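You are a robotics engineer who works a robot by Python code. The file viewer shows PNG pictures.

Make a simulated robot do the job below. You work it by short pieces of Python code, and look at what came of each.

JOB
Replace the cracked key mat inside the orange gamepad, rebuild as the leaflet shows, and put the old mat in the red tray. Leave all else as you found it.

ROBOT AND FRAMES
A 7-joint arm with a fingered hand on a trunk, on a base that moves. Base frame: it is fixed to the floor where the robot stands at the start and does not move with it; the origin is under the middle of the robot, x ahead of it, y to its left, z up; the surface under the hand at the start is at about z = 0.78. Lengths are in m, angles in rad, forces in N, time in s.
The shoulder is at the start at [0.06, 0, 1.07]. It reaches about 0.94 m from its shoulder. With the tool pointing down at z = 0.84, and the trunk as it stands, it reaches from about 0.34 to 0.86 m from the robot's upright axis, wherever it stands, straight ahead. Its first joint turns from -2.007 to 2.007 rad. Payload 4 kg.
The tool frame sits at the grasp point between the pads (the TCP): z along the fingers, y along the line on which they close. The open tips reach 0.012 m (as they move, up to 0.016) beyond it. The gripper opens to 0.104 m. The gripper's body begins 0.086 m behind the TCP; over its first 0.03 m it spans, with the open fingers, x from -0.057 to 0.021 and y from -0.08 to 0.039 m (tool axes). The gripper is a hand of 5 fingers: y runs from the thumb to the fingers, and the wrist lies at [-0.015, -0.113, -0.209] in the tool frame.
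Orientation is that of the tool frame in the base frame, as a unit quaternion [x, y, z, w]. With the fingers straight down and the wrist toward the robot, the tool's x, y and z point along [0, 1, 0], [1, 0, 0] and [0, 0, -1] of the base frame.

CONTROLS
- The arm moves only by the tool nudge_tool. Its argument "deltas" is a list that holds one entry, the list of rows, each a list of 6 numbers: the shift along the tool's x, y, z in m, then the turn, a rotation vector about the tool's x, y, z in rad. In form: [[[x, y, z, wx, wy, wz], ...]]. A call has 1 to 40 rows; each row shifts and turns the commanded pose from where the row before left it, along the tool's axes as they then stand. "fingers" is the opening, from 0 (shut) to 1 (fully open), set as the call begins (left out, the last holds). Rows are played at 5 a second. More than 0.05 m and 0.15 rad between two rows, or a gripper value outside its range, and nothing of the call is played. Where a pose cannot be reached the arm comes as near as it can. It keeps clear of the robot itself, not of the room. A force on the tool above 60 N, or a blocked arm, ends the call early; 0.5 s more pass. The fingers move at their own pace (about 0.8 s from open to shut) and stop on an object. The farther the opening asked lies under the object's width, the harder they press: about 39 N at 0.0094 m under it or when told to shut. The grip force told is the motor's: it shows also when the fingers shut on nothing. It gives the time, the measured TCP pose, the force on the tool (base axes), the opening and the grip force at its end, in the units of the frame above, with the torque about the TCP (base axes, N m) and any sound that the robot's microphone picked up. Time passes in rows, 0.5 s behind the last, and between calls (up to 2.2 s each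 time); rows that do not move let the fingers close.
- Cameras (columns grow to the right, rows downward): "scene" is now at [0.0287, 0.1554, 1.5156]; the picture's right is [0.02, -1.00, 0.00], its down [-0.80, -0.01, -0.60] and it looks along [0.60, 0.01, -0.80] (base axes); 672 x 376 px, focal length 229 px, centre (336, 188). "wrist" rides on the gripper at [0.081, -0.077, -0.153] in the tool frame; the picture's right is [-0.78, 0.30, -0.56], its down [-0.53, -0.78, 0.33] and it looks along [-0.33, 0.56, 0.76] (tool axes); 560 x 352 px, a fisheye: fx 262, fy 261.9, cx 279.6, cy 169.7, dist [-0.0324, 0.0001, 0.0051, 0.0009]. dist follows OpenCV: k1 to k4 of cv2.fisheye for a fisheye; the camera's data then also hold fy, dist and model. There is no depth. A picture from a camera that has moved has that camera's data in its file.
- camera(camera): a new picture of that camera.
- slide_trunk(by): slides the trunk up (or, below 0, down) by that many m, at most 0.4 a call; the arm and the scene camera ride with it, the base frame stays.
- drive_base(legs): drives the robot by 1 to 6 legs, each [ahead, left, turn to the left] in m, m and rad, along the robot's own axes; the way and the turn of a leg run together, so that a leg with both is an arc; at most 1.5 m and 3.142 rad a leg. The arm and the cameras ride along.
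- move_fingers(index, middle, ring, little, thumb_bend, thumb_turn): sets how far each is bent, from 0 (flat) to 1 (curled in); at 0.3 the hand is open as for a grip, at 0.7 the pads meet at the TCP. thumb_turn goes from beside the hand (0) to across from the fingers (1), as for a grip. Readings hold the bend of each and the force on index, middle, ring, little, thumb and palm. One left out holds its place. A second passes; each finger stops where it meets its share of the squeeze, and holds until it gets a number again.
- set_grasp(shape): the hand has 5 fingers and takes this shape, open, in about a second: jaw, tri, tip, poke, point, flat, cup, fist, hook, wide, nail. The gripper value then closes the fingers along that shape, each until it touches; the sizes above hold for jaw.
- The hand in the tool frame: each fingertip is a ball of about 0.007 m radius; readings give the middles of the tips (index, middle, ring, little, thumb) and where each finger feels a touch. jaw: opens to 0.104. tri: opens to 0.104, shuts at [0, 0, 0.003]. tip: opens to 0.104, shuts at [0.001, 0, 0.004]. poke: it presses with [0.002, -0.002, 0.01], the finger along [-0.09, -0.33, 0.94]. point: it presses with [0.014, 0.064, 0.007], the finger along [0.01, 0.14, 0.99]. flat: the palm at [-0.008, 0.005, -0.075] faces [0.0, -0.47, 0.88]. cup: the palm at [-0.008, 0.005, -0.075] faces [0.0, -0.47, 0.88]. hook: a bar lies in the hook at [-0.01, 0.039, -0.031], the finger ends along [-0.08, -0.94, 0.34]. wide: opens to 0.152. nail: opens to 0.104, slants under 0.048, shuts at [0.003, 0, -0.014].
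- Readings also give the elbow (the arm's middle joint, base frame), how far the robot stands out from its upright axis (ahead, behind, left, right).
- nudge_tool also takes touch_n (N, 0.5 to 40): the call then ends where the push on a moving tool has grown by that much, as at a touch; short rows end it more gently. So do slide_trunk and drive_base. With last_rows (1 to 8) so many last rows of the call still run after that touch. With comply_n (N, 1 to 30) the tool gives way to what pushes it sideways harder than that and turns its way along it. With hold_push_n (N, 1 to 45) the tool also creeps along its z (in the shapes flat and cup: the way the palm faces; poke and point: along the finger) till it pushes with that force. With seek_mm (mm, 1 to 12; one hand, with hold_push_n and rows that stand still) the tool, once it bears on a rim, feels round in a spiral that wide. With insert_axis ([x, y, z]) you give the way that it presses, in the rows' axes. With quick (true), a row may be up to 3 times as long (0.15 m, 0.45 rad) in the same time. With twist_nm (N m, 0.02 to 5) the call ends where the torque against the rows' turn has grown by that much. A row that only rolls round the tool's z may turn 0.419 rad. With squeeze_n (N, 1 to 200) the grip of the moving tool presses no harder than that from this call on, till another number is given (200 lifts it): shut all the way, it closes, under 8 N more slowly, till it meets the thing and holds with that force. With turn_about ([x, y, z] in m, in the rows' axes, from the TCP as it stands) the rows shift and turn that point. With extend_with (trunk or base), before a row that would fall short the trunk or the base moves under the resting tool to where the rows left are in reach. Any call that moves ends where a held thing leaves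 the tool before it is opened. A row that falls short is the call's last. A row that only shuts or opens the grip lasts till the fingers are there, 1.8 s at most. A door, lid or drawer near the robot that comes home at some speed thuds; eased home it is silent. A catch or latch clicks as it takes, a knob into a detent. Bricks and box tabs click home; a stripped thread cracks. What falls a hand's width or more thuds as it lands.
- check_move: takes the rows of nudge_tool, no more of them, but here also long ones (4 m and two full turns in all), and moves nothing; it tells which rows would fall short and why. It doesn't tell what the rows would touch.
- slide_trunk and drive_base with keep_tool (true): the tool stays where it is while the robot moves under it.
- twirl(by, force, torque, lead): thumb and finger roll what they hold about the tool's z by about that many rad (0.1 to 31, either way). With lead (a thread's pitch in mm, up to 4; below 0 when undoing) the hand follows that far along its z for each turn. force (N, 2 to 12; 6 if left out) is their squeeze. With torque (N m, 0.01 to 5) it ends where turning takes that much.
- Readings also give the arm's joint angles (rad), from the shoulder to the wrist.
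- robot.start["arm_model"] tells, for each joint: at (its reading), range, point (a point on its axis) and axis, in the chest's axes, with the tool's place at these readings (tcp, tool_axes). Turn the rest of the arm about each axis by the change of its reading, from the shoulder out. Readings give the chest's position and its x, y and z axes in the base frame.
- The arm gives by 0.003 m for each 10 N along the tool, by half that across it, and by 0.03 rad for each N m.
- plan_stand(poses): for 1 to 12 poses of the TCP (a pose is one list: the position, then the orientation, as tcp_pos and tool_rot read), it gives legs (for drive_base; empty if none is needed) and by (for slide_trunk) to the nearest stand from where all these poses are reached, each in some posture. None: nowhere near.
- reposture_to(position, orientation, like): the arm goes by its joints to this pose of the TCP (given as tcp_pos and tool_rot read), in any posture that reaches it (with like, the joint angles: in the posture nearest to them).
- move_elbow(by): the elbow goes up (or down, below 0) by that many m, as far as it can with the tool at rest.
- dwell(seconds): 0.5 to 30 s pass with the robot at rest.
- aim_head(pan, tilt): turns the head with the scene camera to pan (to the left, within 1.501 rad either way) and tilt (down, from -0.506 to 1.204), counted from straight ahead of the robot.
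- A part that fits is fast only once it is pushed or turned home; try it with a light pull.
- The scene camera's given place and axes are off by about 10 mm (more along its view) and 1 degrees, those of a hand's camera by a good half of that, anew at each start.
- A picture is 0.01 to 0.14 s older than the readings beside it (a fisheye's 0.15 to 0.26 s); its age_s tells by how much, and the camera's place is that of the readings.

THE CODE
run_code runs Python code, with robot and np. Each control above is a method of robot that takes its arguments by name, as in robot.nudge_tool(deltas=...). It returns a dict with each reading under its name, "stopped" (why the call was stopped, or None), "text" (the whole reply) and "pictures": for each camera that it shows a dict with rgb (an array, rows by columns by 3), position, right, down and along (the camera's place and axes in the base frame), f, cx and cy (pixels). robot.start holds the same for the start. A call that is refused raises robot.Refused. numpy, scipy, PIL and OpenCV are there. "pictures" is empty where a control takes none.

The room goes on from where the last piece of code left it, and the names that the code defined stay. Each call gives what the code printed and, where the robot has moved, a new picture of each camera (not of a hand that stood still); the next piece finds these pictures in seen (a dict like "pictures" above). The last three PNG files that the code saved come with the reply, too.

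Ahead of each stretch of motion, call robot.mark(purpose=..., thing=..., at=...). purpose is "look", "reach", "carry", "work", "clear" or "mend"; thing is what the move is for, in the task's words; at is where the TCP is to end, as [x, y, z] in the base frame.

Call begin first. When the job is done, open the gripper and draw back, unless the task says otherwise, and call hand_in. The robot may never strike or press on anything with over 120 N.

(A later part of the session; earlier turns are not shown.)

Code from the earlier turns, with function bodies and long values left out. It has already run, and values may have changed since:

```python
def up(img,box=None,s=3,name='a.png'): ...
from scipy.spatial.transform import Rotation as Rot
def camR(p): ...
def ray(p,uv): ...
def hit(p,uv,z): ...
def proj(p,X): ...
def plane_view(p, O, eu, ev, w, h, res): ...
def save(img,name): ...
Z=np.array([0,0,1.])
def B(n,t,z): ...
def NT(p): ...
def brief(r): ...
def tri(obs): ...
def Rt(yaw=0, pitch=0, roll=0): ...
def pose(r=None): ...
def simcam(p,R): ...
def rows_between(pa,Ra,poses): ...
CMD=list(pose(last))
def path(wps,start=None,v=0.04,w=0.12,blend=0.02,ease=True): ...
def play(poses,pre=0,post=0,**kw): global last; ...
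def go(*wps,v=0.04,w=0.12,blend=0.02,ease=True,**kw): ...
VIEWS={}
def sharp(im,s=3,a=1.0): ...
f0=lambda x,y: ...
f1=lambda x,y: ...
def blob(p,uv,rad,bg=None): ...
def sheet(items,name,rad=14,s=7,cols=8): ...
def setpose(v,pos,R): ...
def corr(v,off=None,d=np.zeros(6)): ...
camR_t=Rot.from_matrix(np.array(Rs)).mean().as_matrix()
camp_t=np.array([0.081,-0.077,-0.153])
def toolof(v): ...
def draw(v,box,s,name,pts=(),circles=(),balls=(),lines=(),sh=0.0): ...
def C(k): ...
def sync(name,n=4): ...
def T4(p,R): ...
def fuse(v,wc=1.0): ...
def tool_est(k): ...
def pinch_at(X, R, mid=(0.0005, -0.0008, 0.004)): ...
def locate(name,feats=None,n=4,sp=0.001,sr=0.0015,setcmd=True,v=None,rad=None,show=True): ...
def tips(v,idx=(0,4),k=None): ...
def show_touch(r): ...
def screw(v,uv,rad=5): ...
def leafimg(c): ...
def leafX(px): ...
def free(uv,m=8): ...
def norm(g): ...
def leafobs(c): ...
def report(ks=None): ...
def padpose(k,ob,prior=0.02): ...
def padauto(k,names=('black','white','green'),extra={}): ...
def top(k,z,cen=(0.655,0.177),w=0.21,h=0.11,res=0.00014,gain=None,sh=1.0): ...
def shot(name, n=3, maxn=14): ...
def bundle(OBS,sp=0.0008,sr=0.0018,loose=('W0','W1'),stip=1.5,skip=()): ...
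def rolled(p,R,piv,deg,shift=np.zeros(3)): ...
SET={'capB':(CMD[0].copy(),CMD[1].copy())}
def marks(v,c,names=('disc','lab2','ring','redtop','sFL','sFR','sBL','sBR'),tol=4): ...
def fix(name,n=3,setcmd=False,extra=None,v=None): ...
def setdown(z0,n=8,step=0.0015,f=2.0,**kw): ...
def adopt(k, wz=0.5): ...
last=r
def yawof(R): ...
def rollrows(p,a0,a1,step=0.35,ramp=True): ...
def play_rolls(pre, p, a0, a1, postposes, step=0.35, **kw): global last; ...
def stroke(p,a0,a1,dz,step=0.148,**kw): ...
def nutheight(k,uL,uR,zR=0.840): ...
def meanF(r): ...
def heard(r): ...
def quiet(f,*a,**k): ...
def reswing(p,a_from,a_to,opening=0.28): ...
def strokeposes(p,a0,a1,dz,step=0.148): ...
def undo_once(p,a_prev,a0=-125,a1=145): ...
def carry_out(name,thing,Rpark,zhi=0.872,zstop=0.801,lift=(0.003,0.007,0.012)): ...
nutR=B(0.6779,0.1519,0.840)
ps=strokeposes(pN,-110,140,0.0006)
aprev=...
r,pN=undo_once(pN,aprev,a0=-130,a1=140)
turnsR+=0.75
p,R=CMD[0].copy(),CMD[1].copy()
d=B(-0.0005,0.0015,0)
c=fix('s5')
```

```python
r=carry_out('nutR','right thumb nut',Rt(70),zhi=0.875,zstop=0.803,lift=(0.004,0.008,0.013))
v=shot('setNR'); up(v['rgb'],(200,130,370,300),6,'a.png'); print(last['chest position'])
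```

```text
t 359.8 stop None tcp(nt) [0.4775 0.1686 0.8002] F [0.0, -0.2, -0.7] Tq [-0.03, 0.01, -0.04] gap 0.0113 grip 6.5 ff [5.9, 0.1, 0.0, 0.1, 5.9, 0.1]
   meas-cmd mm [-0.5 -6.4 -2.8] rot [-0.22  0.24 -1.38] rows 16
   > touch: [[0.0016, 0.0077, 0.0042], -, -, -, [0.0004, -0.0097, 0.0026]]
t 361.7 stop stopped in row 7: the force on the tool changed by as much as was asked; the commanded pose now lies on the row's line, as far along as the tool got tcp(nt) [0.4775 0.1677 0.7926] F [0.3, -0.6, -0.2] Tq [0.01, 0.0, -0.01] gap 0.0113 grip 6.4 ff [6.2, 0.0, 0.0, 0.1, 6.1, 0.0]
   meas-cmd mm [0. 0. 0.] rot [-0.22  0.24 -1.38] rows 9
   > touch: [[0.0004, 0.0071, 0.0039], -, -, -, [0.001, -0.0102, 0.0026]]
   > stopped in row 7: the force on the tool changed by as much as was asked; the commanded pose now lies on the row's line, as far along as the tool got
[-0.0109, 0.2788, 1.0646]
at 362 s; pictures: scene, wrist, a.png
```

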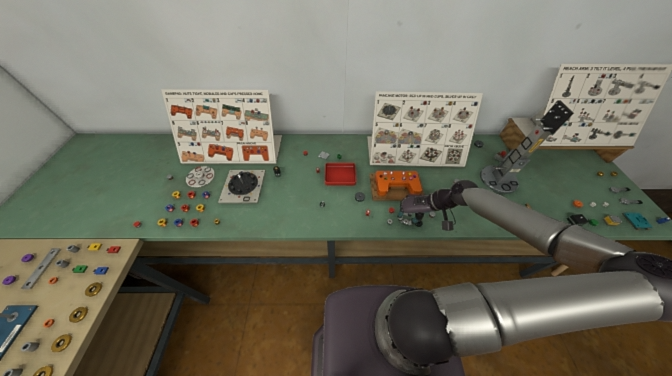

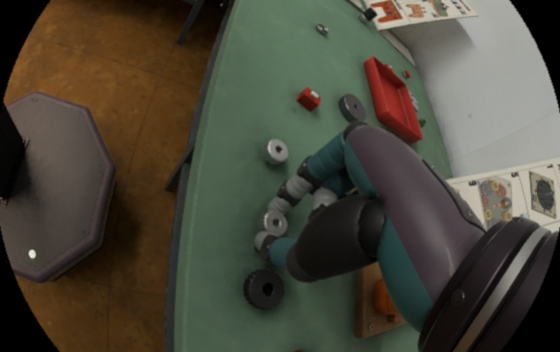

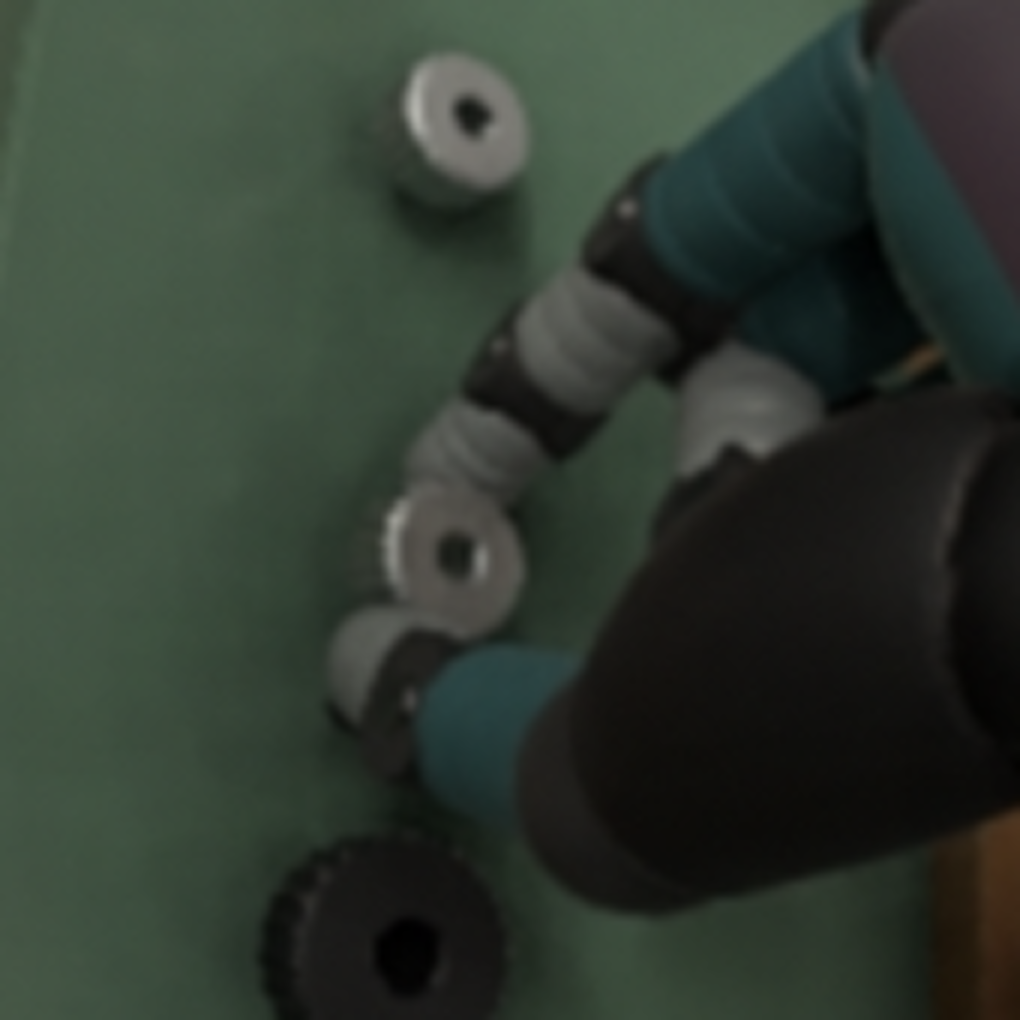

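```python
def resync():
    p,R=pose(last); q=robot.camera(camera='wrist')['pictures']['wrist']; R2=camR(q)@camR_t.T; p2=q['position']-R2@camp_t
    CMD[0]=(p+p2)/2; CMD[1]=Rot.from_matrix(np.array([R,R2])).mean().as_matrix()
resync(); SET['nutR']=(CMD[0].copy(),CMD[1].copy())
p,R=CMD[0].copy(),CMD[1].copy()
robot.mark(purpose='clear',thing='right thumb nut',at=list(p+Z*0.03))
r=play([],post=1,fingers=0.26)
R00=Rt(0.5); shellC=B(0.6632,0.177,0.826)
robot.mark(purpose='reach',thing='top shell',at=list(shellC-Z*0.001))
r=go((p+Z*0.04,R),(B(0.56,0.175,0.872),Rt(35)),(shellC+Z*0.045,R00),v=0.035,w=0.145,blend=0.015)
r=robot.set_grasp(shape='tri'); last=r; print(r['fingertips'],r['bend'])
c=fix('preS')
save(top('preS',0.826,cen=(0.645,0.177),h=0.13,gain=.7),'a.png')
```

```text
t 363.2 stop None tcp(nt) [0.4776 0.1676 0.7928] F [-0.5, -0.3, 0.4] Tq [0.02, 0.03, 0.0] gap 0.0292 grip 0.0 ff [0.0, 0.1, 0.0, 0.0, 0.0, 0.1]
   meas-cmd mm [ 0.4 -0.6 -0.3] rot [0.09 0.05 0.01] rows 1
   > mean force: [0.03, -0.05, -0.09]
t 366.1 stop None tcp(nt) [0.6635 0.1792 0.8699] F [0.2, 0.2, 0.5] Tq [0.02, -0.02, -0.01] gap 0.0286 grip 0.1 ff [0.0, 0.1, 0.1, 0.0, 0.0, 0.0]
   meas-cmd mm [ 0.3  2.2 -1.1] rot [ 0.14  0.18 -0.  ] rows 12
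[[0.0077, 0.0574, 0.0027], [-0.009, 0.054, 0.0041], [-0.0254, -0.007, -0.0542], [-0.036, -0.0079, -0.0618], [0.0, -0.059, 0.0017]] [0.33, 0.34, 0.95, 0.96, 0.34, 0.97]
preS tool [0.664  0.1802 0.8697] est-cmd mm [ 0.8   3.2  -1.28] deg [ 0.12  0.03 -0.13] n 6 rms 0.22 {'disc': np.float64(0.2), 'sFL': np.float64(0.3), 'sBL': np.float64(0.1)}
at 368 s; pictures: scene, wrist, a.png
```

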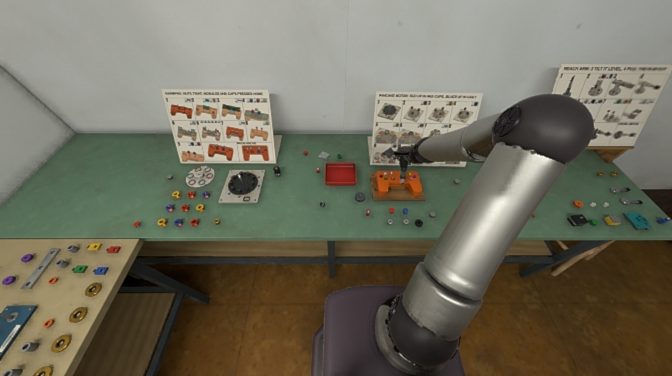

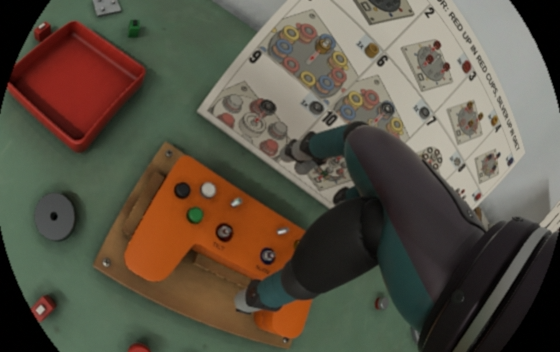

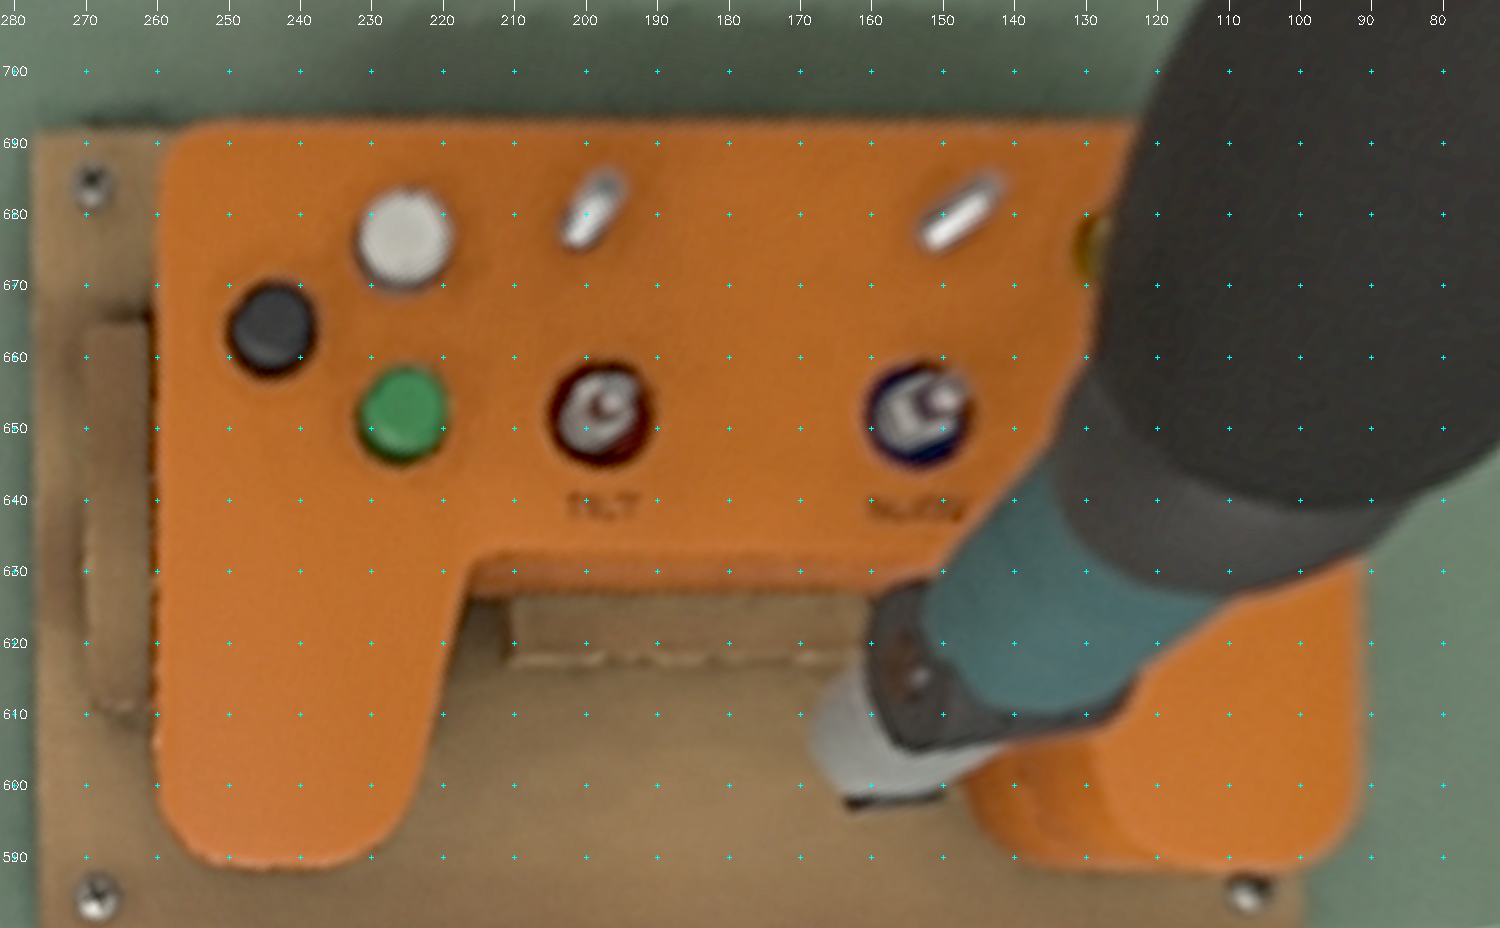

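```python
import inspect
up(VIEWS['preS']['rgb'],None,2.5,'a.png')
up(robot.camera(camera='scene')['pictures']['scene']['rgb'],None,2,'b.png')
```

```text
(v, box, s, name, pts=(), circles=(), balls=(), lines=(), sh=0.0)
at 370 s; pictures: a.png, b.png
```

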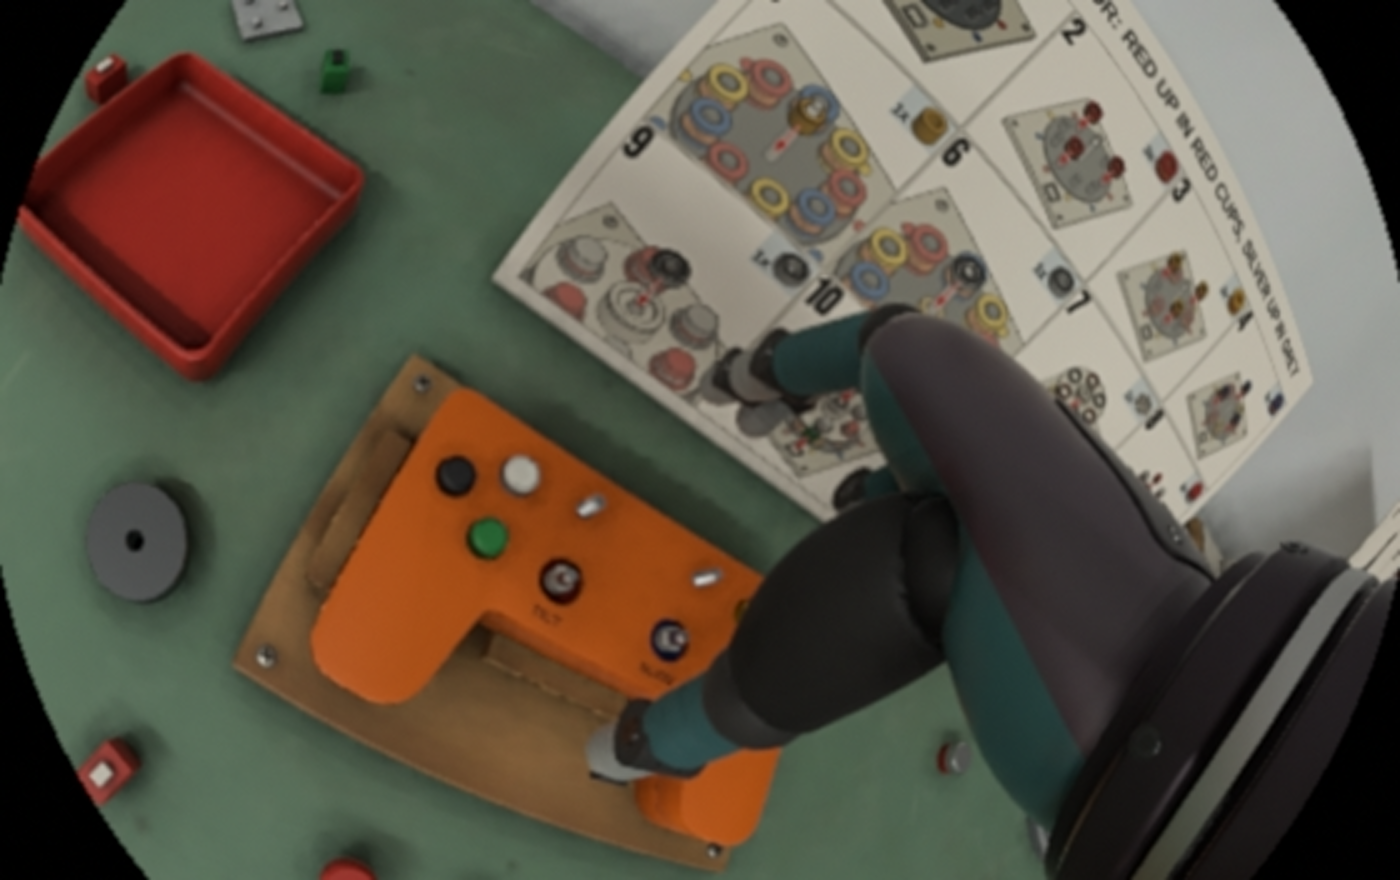

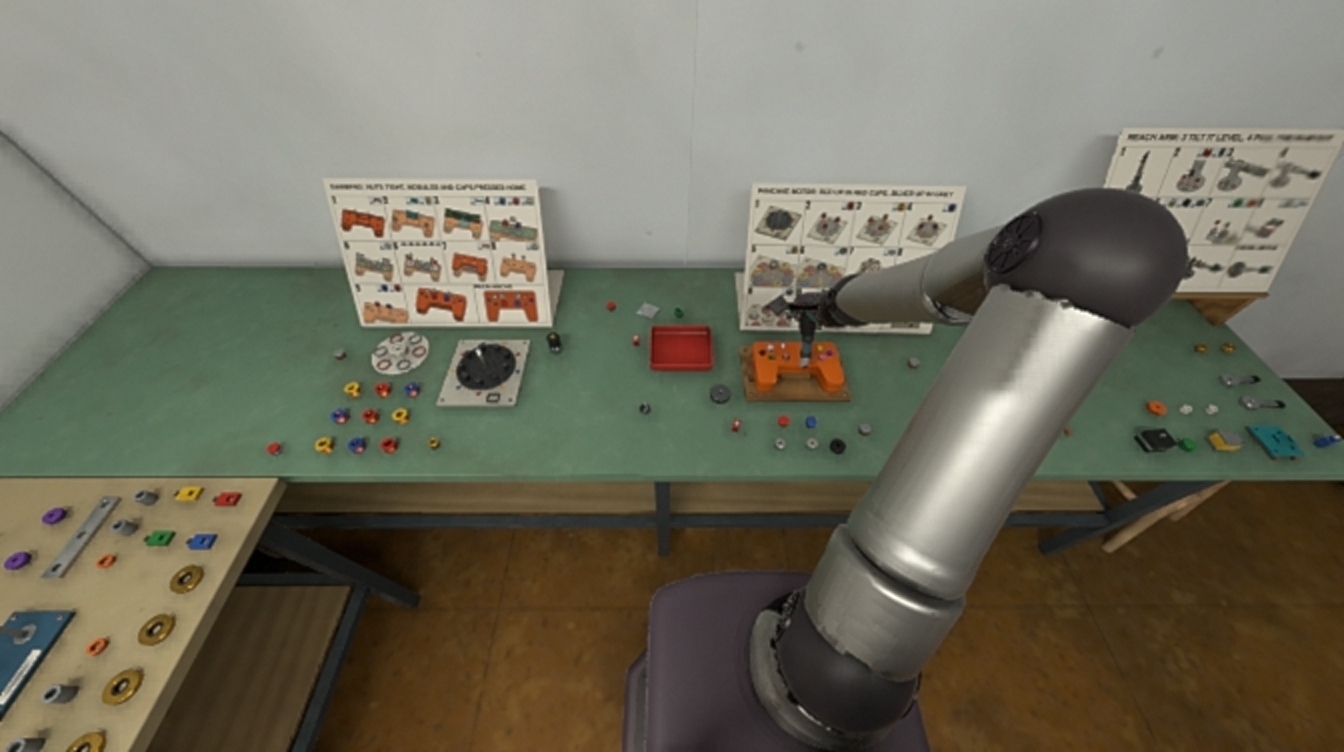

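```python
print(last['fingertips'])
adopt('preS')
print(NT(CMD[0]))
tgt=B(0.6632,0.1762,0.8255)
robot.mark(purpose='reach',thing='top shell of the orange gamepad',at=list(tgt))
R=Rt(0.3)
r=go((tgt+Z*0.02,R),(tgt,R),v=0.015,blend=0.005,post=1,fingers=0.76)
print(r['fingertips'])
c=fix('atS')
draw(c,(100,120,380,352),4.5,'a.png',balls=tips(c,idx=(0,1,4),k='atS'),sh=0.5)
print([NT(x[0]) for x in tips(c,idx=(0,1,2,3,4),k='atS')])
```

```text
[[0.0077, 0.0574, 0.0027], [-0.009, 0.054, 0.0041], [-0.0254, -0.007, -0.0542], [-0.036, -0.0079, -0.0618], [0.0, -0.059, 0.0017]]
[0.664  0.1802 0.8704]
t 371.0 stop None tcp(nt) [0.6632 0.1735 0.8257] F [-0.1, 0.2, 0.6] Tq [0.01, 0.0, 0.0] gap 0.0812 grip 0.1 ff [0.1, 0.0, 0.0, 0.0, 0.0, 0.0]
   meas-cmd mm [ 0.  -2.7  0.2] rot [ 0.07  0.09 -0.2 ] rows 6
[[0.0091, 0.0463, 0.0036], [-0.0081, 0.0468, 0.0038], [-0.0254, -0.007, -0.0542], [-0.0368, -0.0084, -0.062], [0.0, -0.0479, 0.0035]]
atS tool [0.6626 0.1749 0.8271] est-cmd mm [-0.61 -1.32  1.64] deg [0.09 0.06 0.01] n 8 rms 0.16 {'disc': np.float64(0.1), 'sFL': np.float64(0.1), 'sBL': np.float64(0.2)}
[array([0.7088, 0.1842, 0.8235]), array([0.7094, 0.167 , 0.8233]), array([0.6558, 0.1494, 0.8813]), array([0.6545, 0.1379, 0.8891]), array([0.6147, 0.1746, 0.8237])]
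at 371 s; pictures: scene, wrist, a.png
```

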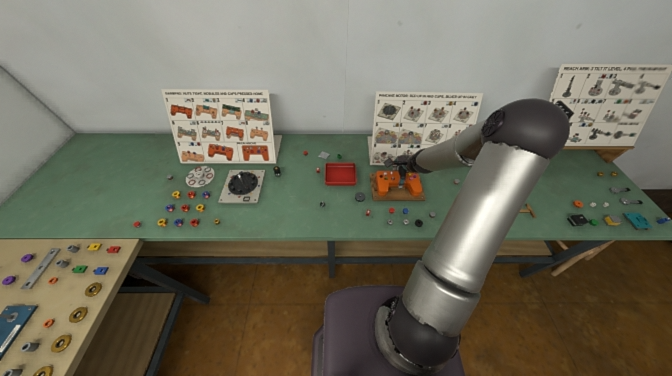

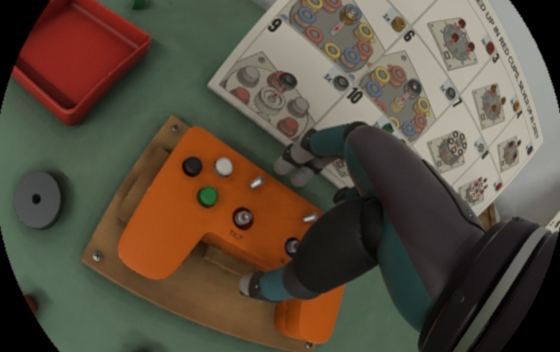

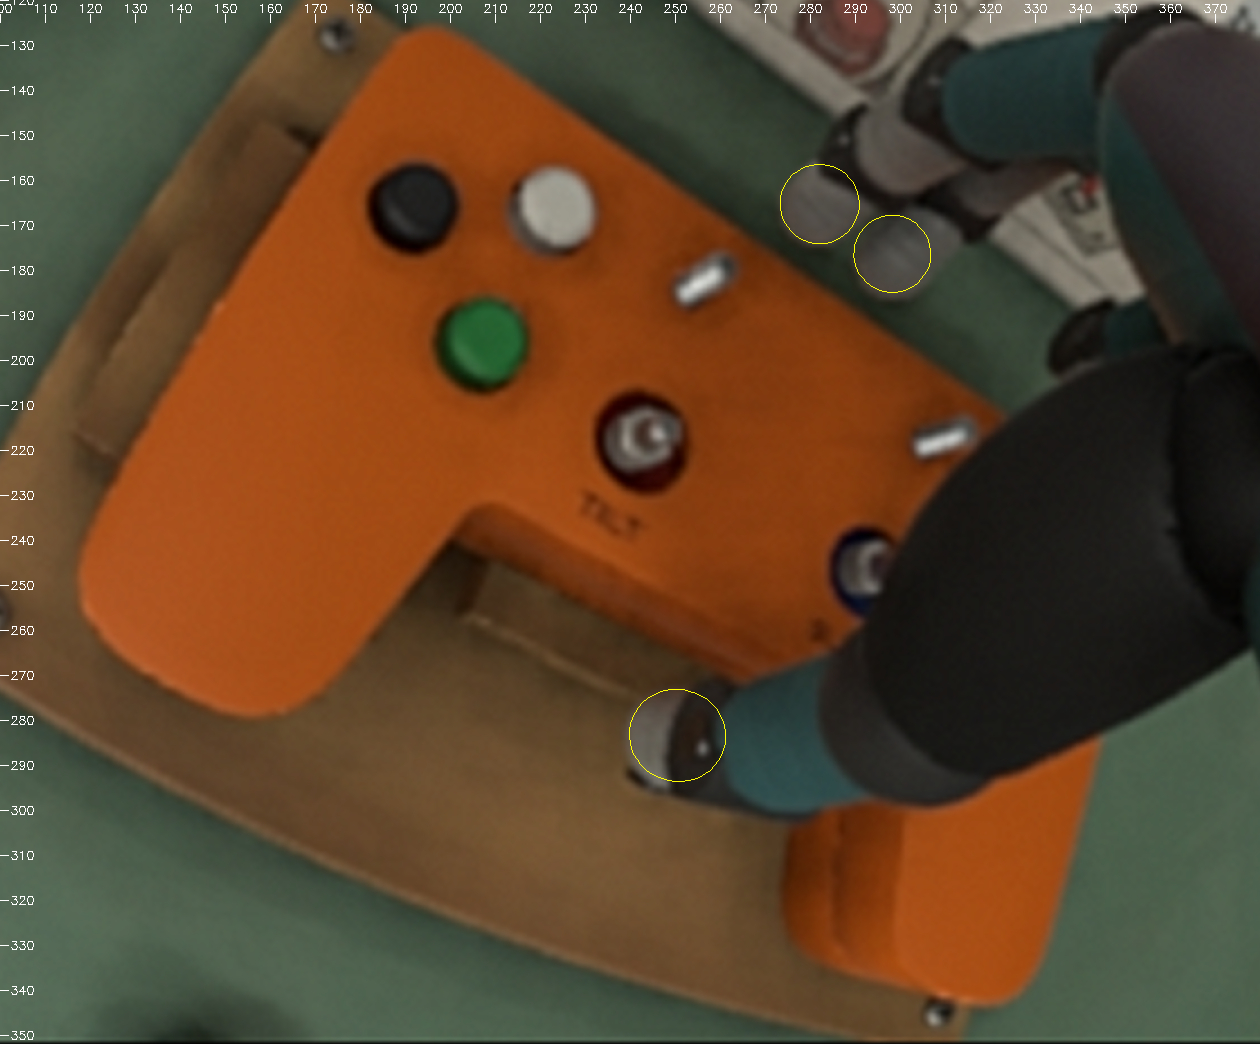

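```python
p=CMD[0]+B(0.0012,0.0007,-0.0028)
r=play([(p,CMD[1])],post=1,fingers=0.68)
r=play([],post=3,fingers=0.3,squeeze_n=14)
show_touch(r)
c=fix('gripS')
draw(c,(100,120,380,352),4.5,'a.png',balls=tips(c,idx=(0,1,4),k='gripS'),sh=0.5)
print([NT(x[0]) for x in tips(c,idx=(0,1,4),k='gripS')])
```

```text
t 372.0 stop None tcp(nt) [0.6642 0.173  0.823 ] F [0.2, -0.2, 0.3] Tq [0.02, 0.01, -0.01] gap 0.0685 grip 0.0 ff [0.0, 0.0, 0.1, 0.0, 0.0, 0.1]
   meas-cmd mm [-0.2 -3.9  0.3] rot [ 0.07  0.09 -0.2 ] rows 2
t 373.5 stop None tcp(nt) [0.6645 0.173  0.8229] F [1.3, 1.3, 0.4] Tq [-0.02, -0.04, 0.04] gap 0.0532 grip 13.6 ff [6.9, 7.1, 0.0, 0.1, 12.8, 0.0]
   meas-cmd mm [ 0.1 -3.9  0.2] rot [ 0.07  0.09 -0.2 ] rows 3
   > mean force: [0.7, 0.56, 0.08]
   > touch: [[0.0077, 0.0292, 0.004], [-0.0099, 0.028, 0.0048], -, -, [0.0002, -0.0313, 0.0022]]
   fingertips: [[0.0079, 0.0329, 0.0032], [-0.0087, 0.0334, 0.0043], [-0.0252, -0.0073, -0.0616], [-0.0355, -0.007, -0.068], [-0.0003, -0.0372, 0.0034]]
   touch: [[0.0077, 0.0292, 0.004], [-0.0099, 0.028, 0.0048], -, -, [0.0002, -0.0313, 0.0022]]
gripS tool [0.6637 0.175  0.8229] est-cmd mm [-0.68 -1.88  0.25] deg [ 0.06  0.05 -0.  ] n 8 rms 0.15 {'disc': np.float64(0.1), 'sFL': np.float64(0.1), 'sBL': np.float64(0.1)}
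[array([0.6966, 0.1831, 0.8197]), array([0.6972, 0.1665, 0.8186]), array([0.6265, 0.1745, 0.8196])]
at 374 s; pictures: scene, wrist, a.png
```

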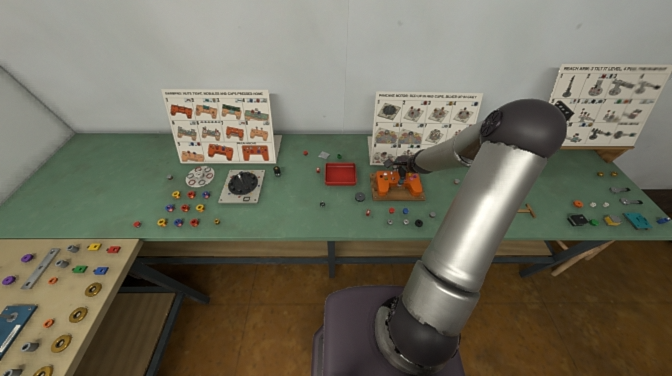

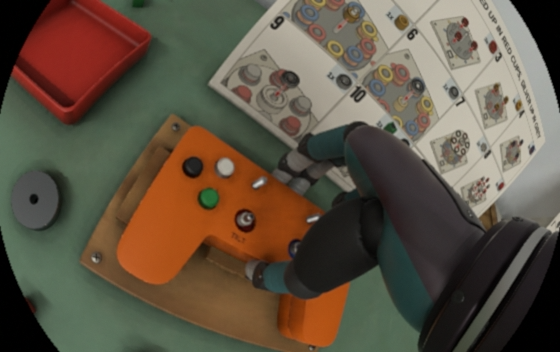

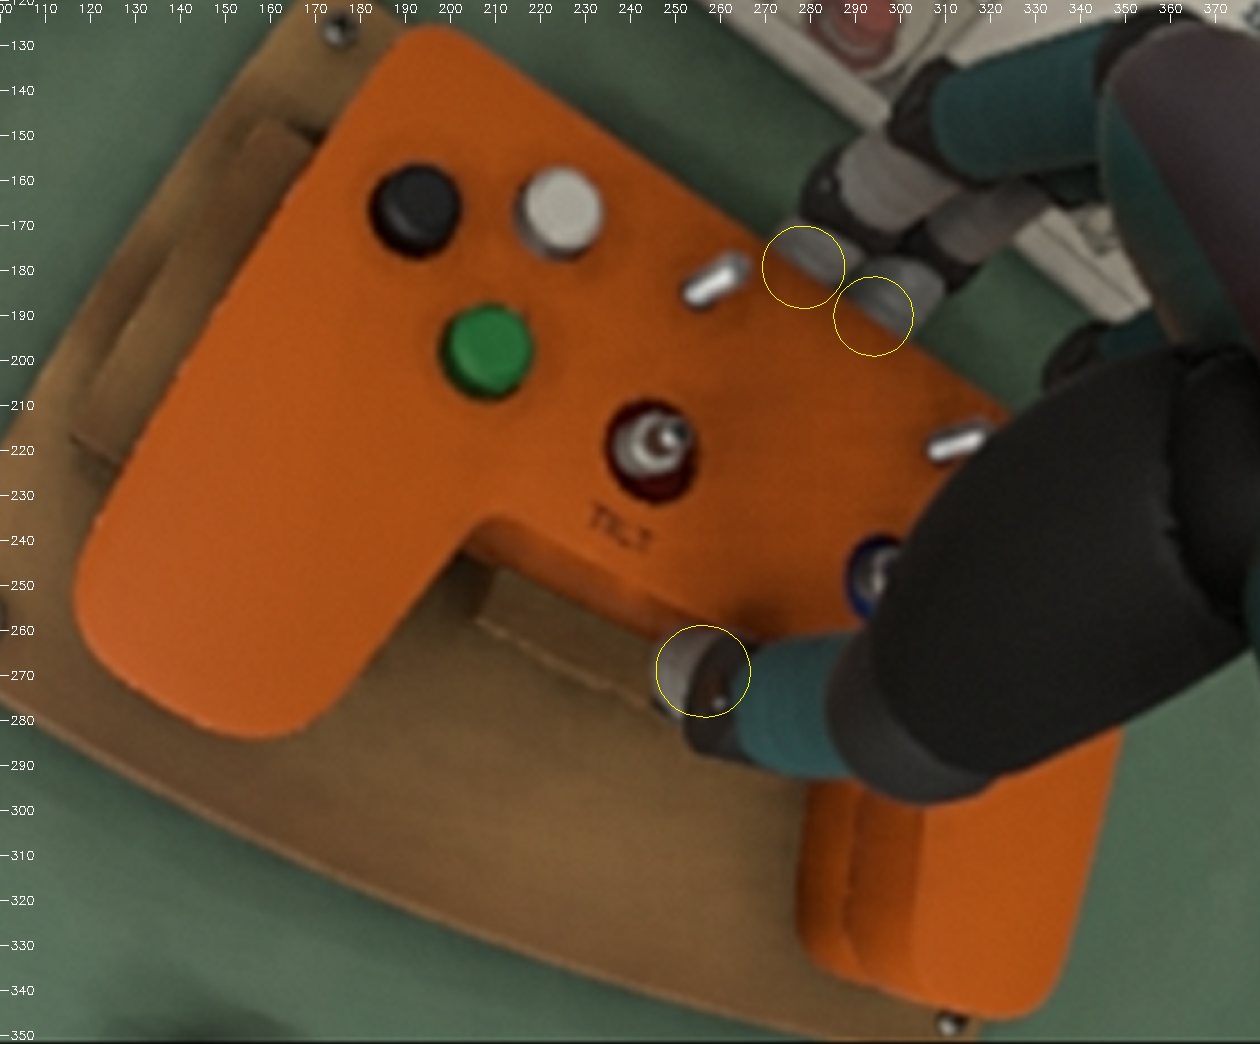

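```python
SH0=(CMD[0].copy(),CMD[1].copy())
robot.mark(purpose='carry',thing='top shell of the orange gamepad',at=list(CMD[0]+Z*0.04))
p,R=CMD
r=play([(p+Z*h,R) for h in (0.001,0.0025,0.0045,0.007,0.009)],post=2)
show_touch(r)
c=fix('liftS1')
draw(c,(100,100,380,352),4.2,'a.png',sh=0.5);
```

```text
t 375.0 stop None tcp(nt) [0.6641 0.1754 0.8323] F [0.7, 1.2, -0.7] Tq [-0.01, -0.02, 0.01] gap 0.0533 grip 13.9 ff [6.8, 6.8, 0.1, 0.1, 13.7, 0.1]
   meas-cmd mm [-0.3 -1.5  0.6] rot [ 0.07  0.09 -0.2 ] rows 7
   > mean force: [0.13, -0.26, -0.76]
   > touch: [[0.0074, 0.0276, 0.0035], [-0.0096, 0.0276, 0.0041], -, -, [0.0008, -0.0324, 0.0032]]
   fingertips: [[0.0079, 0.0329, 0.0032], [-0.0087, 0.0334, 0.0043], [-0.0248, -0.0053, -0.0652], [-0.0373, -0.0061, -0.0701], [0.0017, -0.037, 0.0038]]
   touch: [[0.0074, 0.0276, 0.0035], [-0.0096, 0.0276, 0.0041], -, -, [0.0008, -0.0324, 0.0032]]
liftS1 tool [0.6641 0.1759 0.8321] est-cmd mm [-0.34 -0.97  0.36] deg [0.09 0.04 0.  ] n 8 rms 0.15 {'disc': np.float64(0.1), 'sFL': np.float64(0.1), 'sBL': np.float64(0.1)}
at 375 s; pictures: scene, wrist, a.png
```

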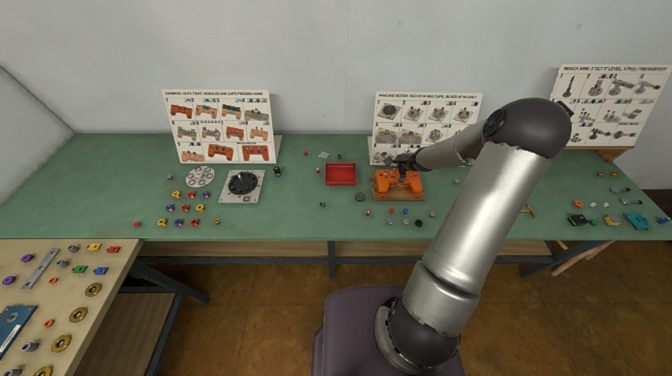

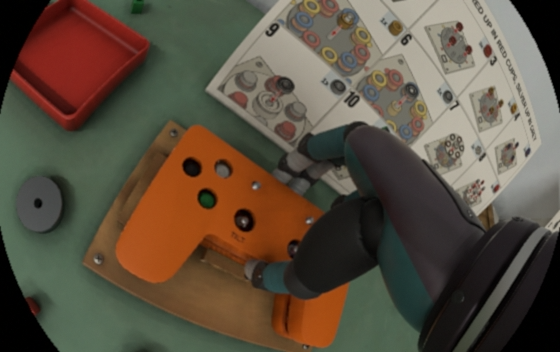

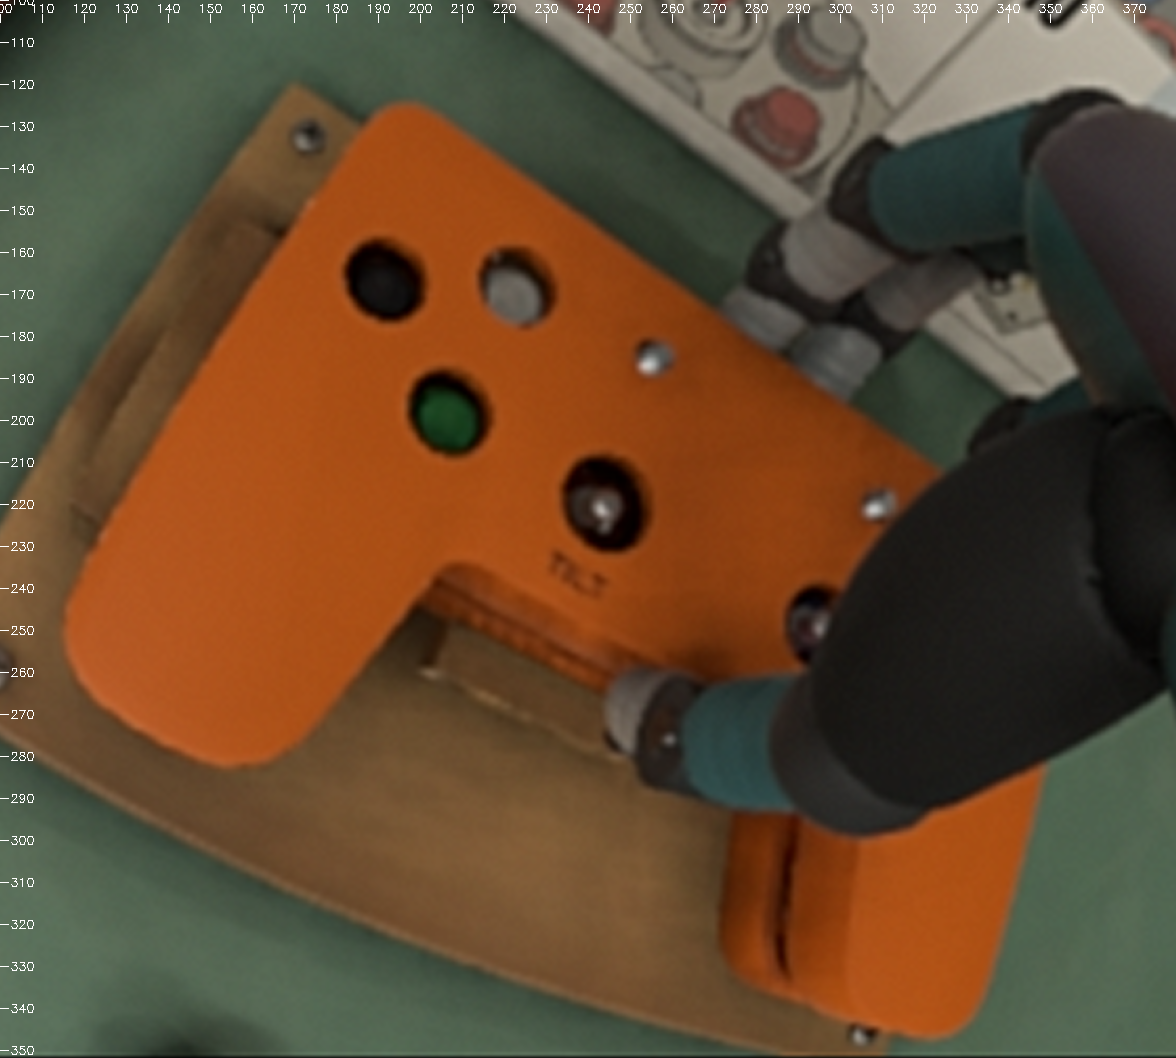

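```python
p,R=CMD[0].copy(),CMD[1].copy()
park=B(0.600,-0.035,0.7985)
robot.mark(purpose='carry',thing='top shell of the orange gamepad',at=list(park-Z*0.007))
ups=[(p+Z*h,R) for h in (0.002,0.005,0.009,0.014,0.020,0.027)]
top_=p+Z*0.042
r=play(ups+path([(top_,R),(B(0.645,0.09,0.875),R)],start=ups[-1],v=0.022,blend=0.008),post=1)
show_touch(r)
c=fix('openA')
up(VIEWS['openA']['rgb'],None,2.5,'a.png')
```

```text
t 378.2 stop None tcp(nt) [0.6436 0.0896 0.8754] F [0.3, 0.5, 0.0] Tq [0.0, 0.01, -0.02] gap 0.0526 grip 13.7 ff [6.8, 6.9, 0.0, 0.0, 13.7, 0.1]
   meas-cmd mm [-1.4 -0.4  0.4] rot [ 0.07  0.09 -0.2 ] rows 14
   > touch: [[0.009, 0.0282, 0.0036], [-0.0078, 0.0279, 0.0037], -, -, [0.0006, -0.0322, 0.0035]]
   fingertips: [[0.0084, 0.0329, 0.0037], [-0.0078, 0.0331, 0.0042], [-0.0248, -0.004, -0.0652], [-0.0373, -0.0061, -0.0701], [-0.0004, -0.0375, 0.0032]]
   touch: [[0.009, 0.0282, 0.0036], [-0.0078, 0.0279, 0.0037], -, -, [0.0006, -0.0322, 0.0035]]
openA tool [0.6453 0.09   0.8762] est-cmd mm [ 0.29 -0.03  1.24] deg [0.09 0.   0.1 ] n 7 rms 0.18 {}
at 378 s; pictures: scene, wrist, a.png
```

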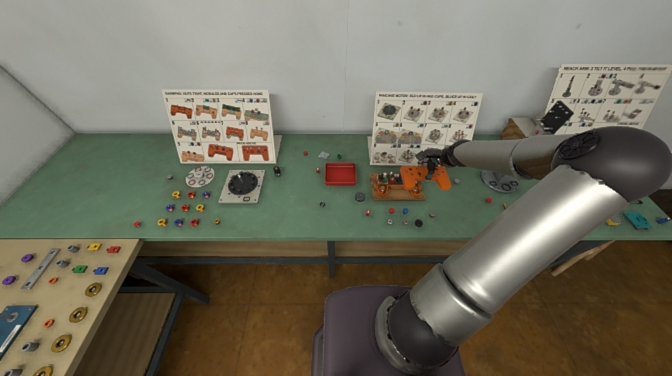

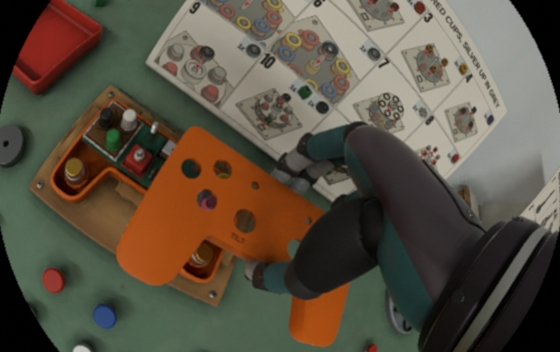

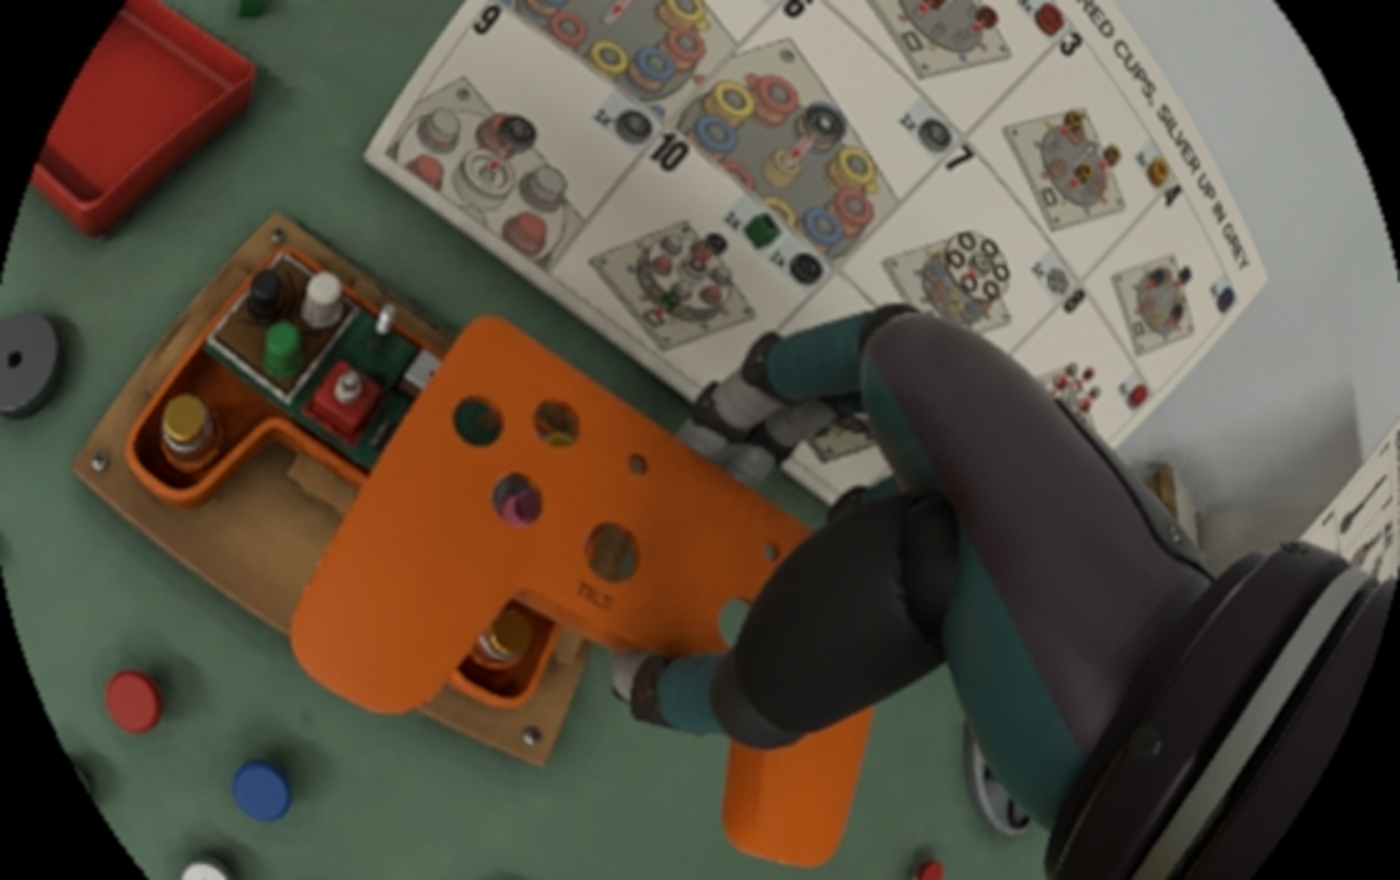

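```python
c=fix('openA',n=8)
draw(c,(60,80,190,210),9,'a.png',sh=0.8)
im=np.mean([robot.camera(camera='scene')['pictures']['scene']['rgb'].astype(float) for i in range(6)],0).round().astype(np.uint8)
up(im,(355,150,525,235),8,'b.png')
```

```text
openA tool [0.6453 0.09   0.8762] est-cmd mm [ 0.31 -0.03  1.23] deg [0.09 0.   0.1 ] n 7 rms 0.18 {}
at 378 s; pictures: a.png, b.png
```

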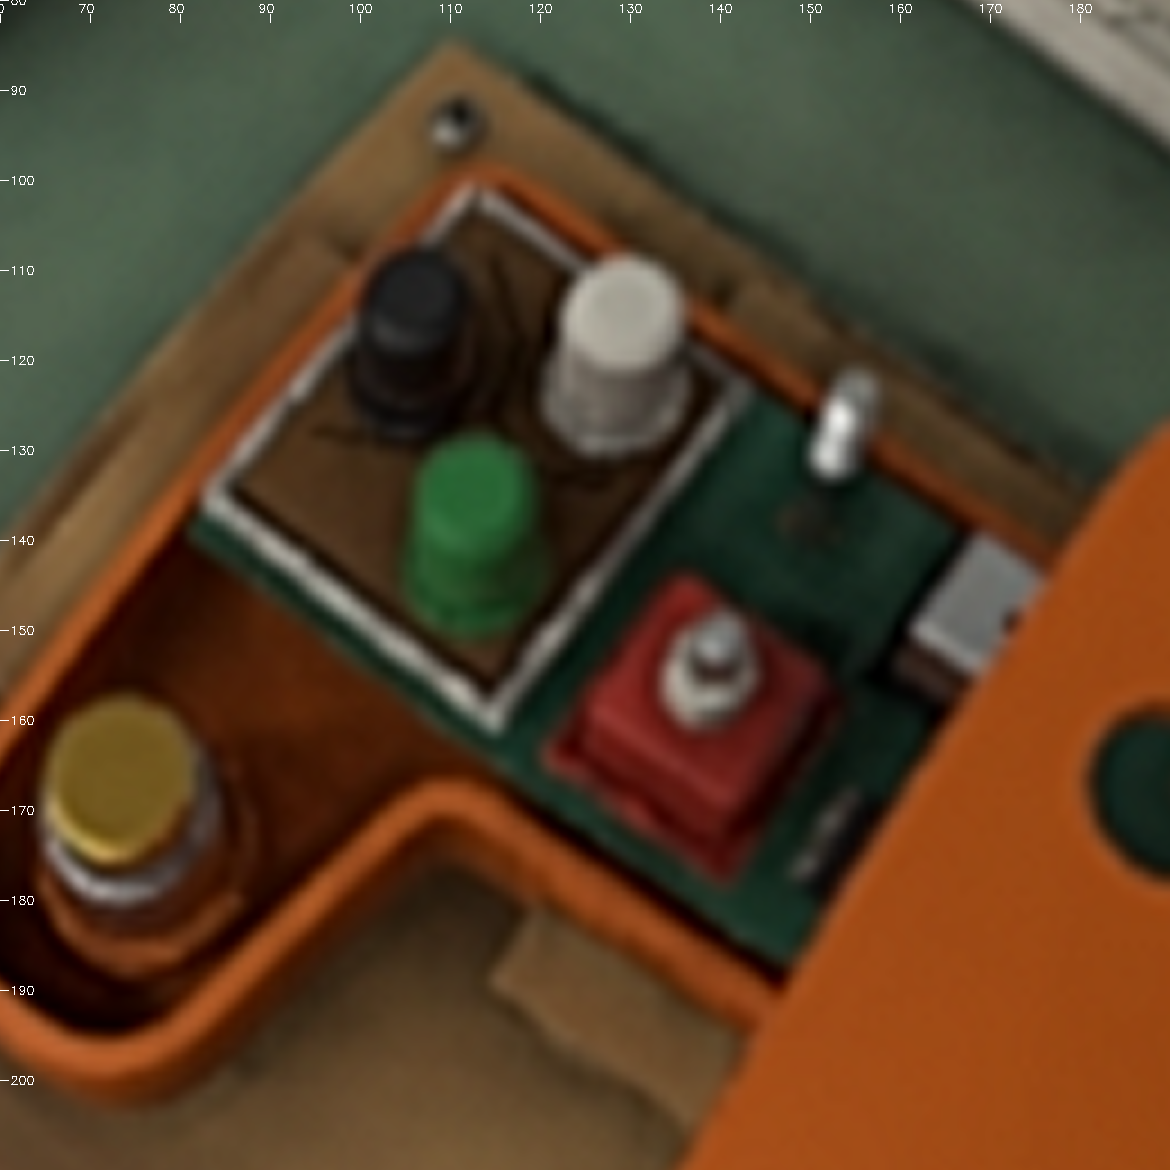

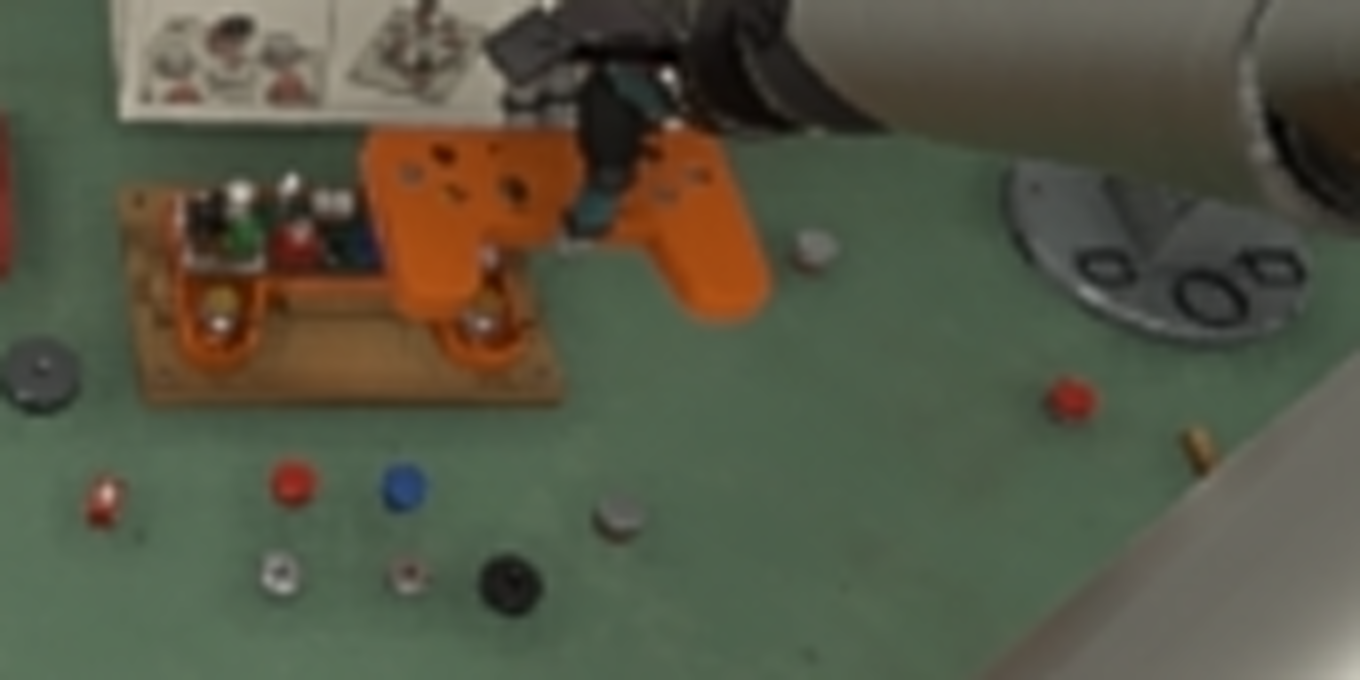

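```python
R=CMD[1].copy()
r=go((B(0.610,-0.02,0.868),R),(B(0.600,-0.035,0.835),R),(B(0.600,-0.035,0.7975),R),v=0.03,blend=0.015)
r=setdown(0,n=9,step=0.0015,f=2.5)
show_touch(r)
v=shot('setS'); fuse(v,2.0)
up(v['rgb'],None,2.5,'a.png')
```

```text
t 380.5 stop None tcp(nt) [ 0.6005 -0.037   0.7987] F [-0.3, 0.2, -0.8] Tq [-0.03, 0.01, -0.04] gap 0.0525 grip 14.1 ff [6.7, 7.1, 0.1, 0.1, 13.7, 0.1]
   meas-cmd mm [ 0.5 -2.   1.2] rot [ 0.14  0.18 -0.2 ] rows 9
   > touch: [[0.0088, 0.0276, 0.0038], [-0.0078, 0.0279, 0.0039], -, -, [0.0006, -0.0324, 0.0025]]
t 382.1 stop stopped in row 6: the force on the tool changed by as much as was asked; the commanded pose now lies on the row's line, as far along as the tool got tcp(nt) [ 0.5999 -0.0375  0.7939] F [-0.3, 0.7, 0.4] Tq [0.01, -0.06, 0.0] gap 0.0525 grip 14.3 ff [6.9, 7.3, 0.0, 0.1, 13.7, 0.0]
   meas-cmd mm [0. 0. 0.] rot [-0.09  0.07 -0.2 ] rows 9
   > touch: [[0.0091, 0.0283, 0.0041], [-0.0082, 0.0276, 0.0037], -, -, [0.0015, -0.0321, 0.0029]]
   > stopped in row 6: the force on the tool changed by as much as was asked; the commanded pose now lies on the row's line, as far along as the tool got
   fingertips: [[0.0084, 0.0329, 0.0037], [-0.0078, 0.0331, 0.0042], [-0.0248, -0.004, -0.0652], [-0.0373, -0.0061, -0.0701], [0.0008, -0.0374, 0.0034]]
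   touch: [[0.0091, 0.0283, 0.0041], [-0.0082, 0.0276, 0.0037], -, -, [0.0015, -0.0321, 0.0029]]
at 382 s; pictures: scene, wrist, a.png
```

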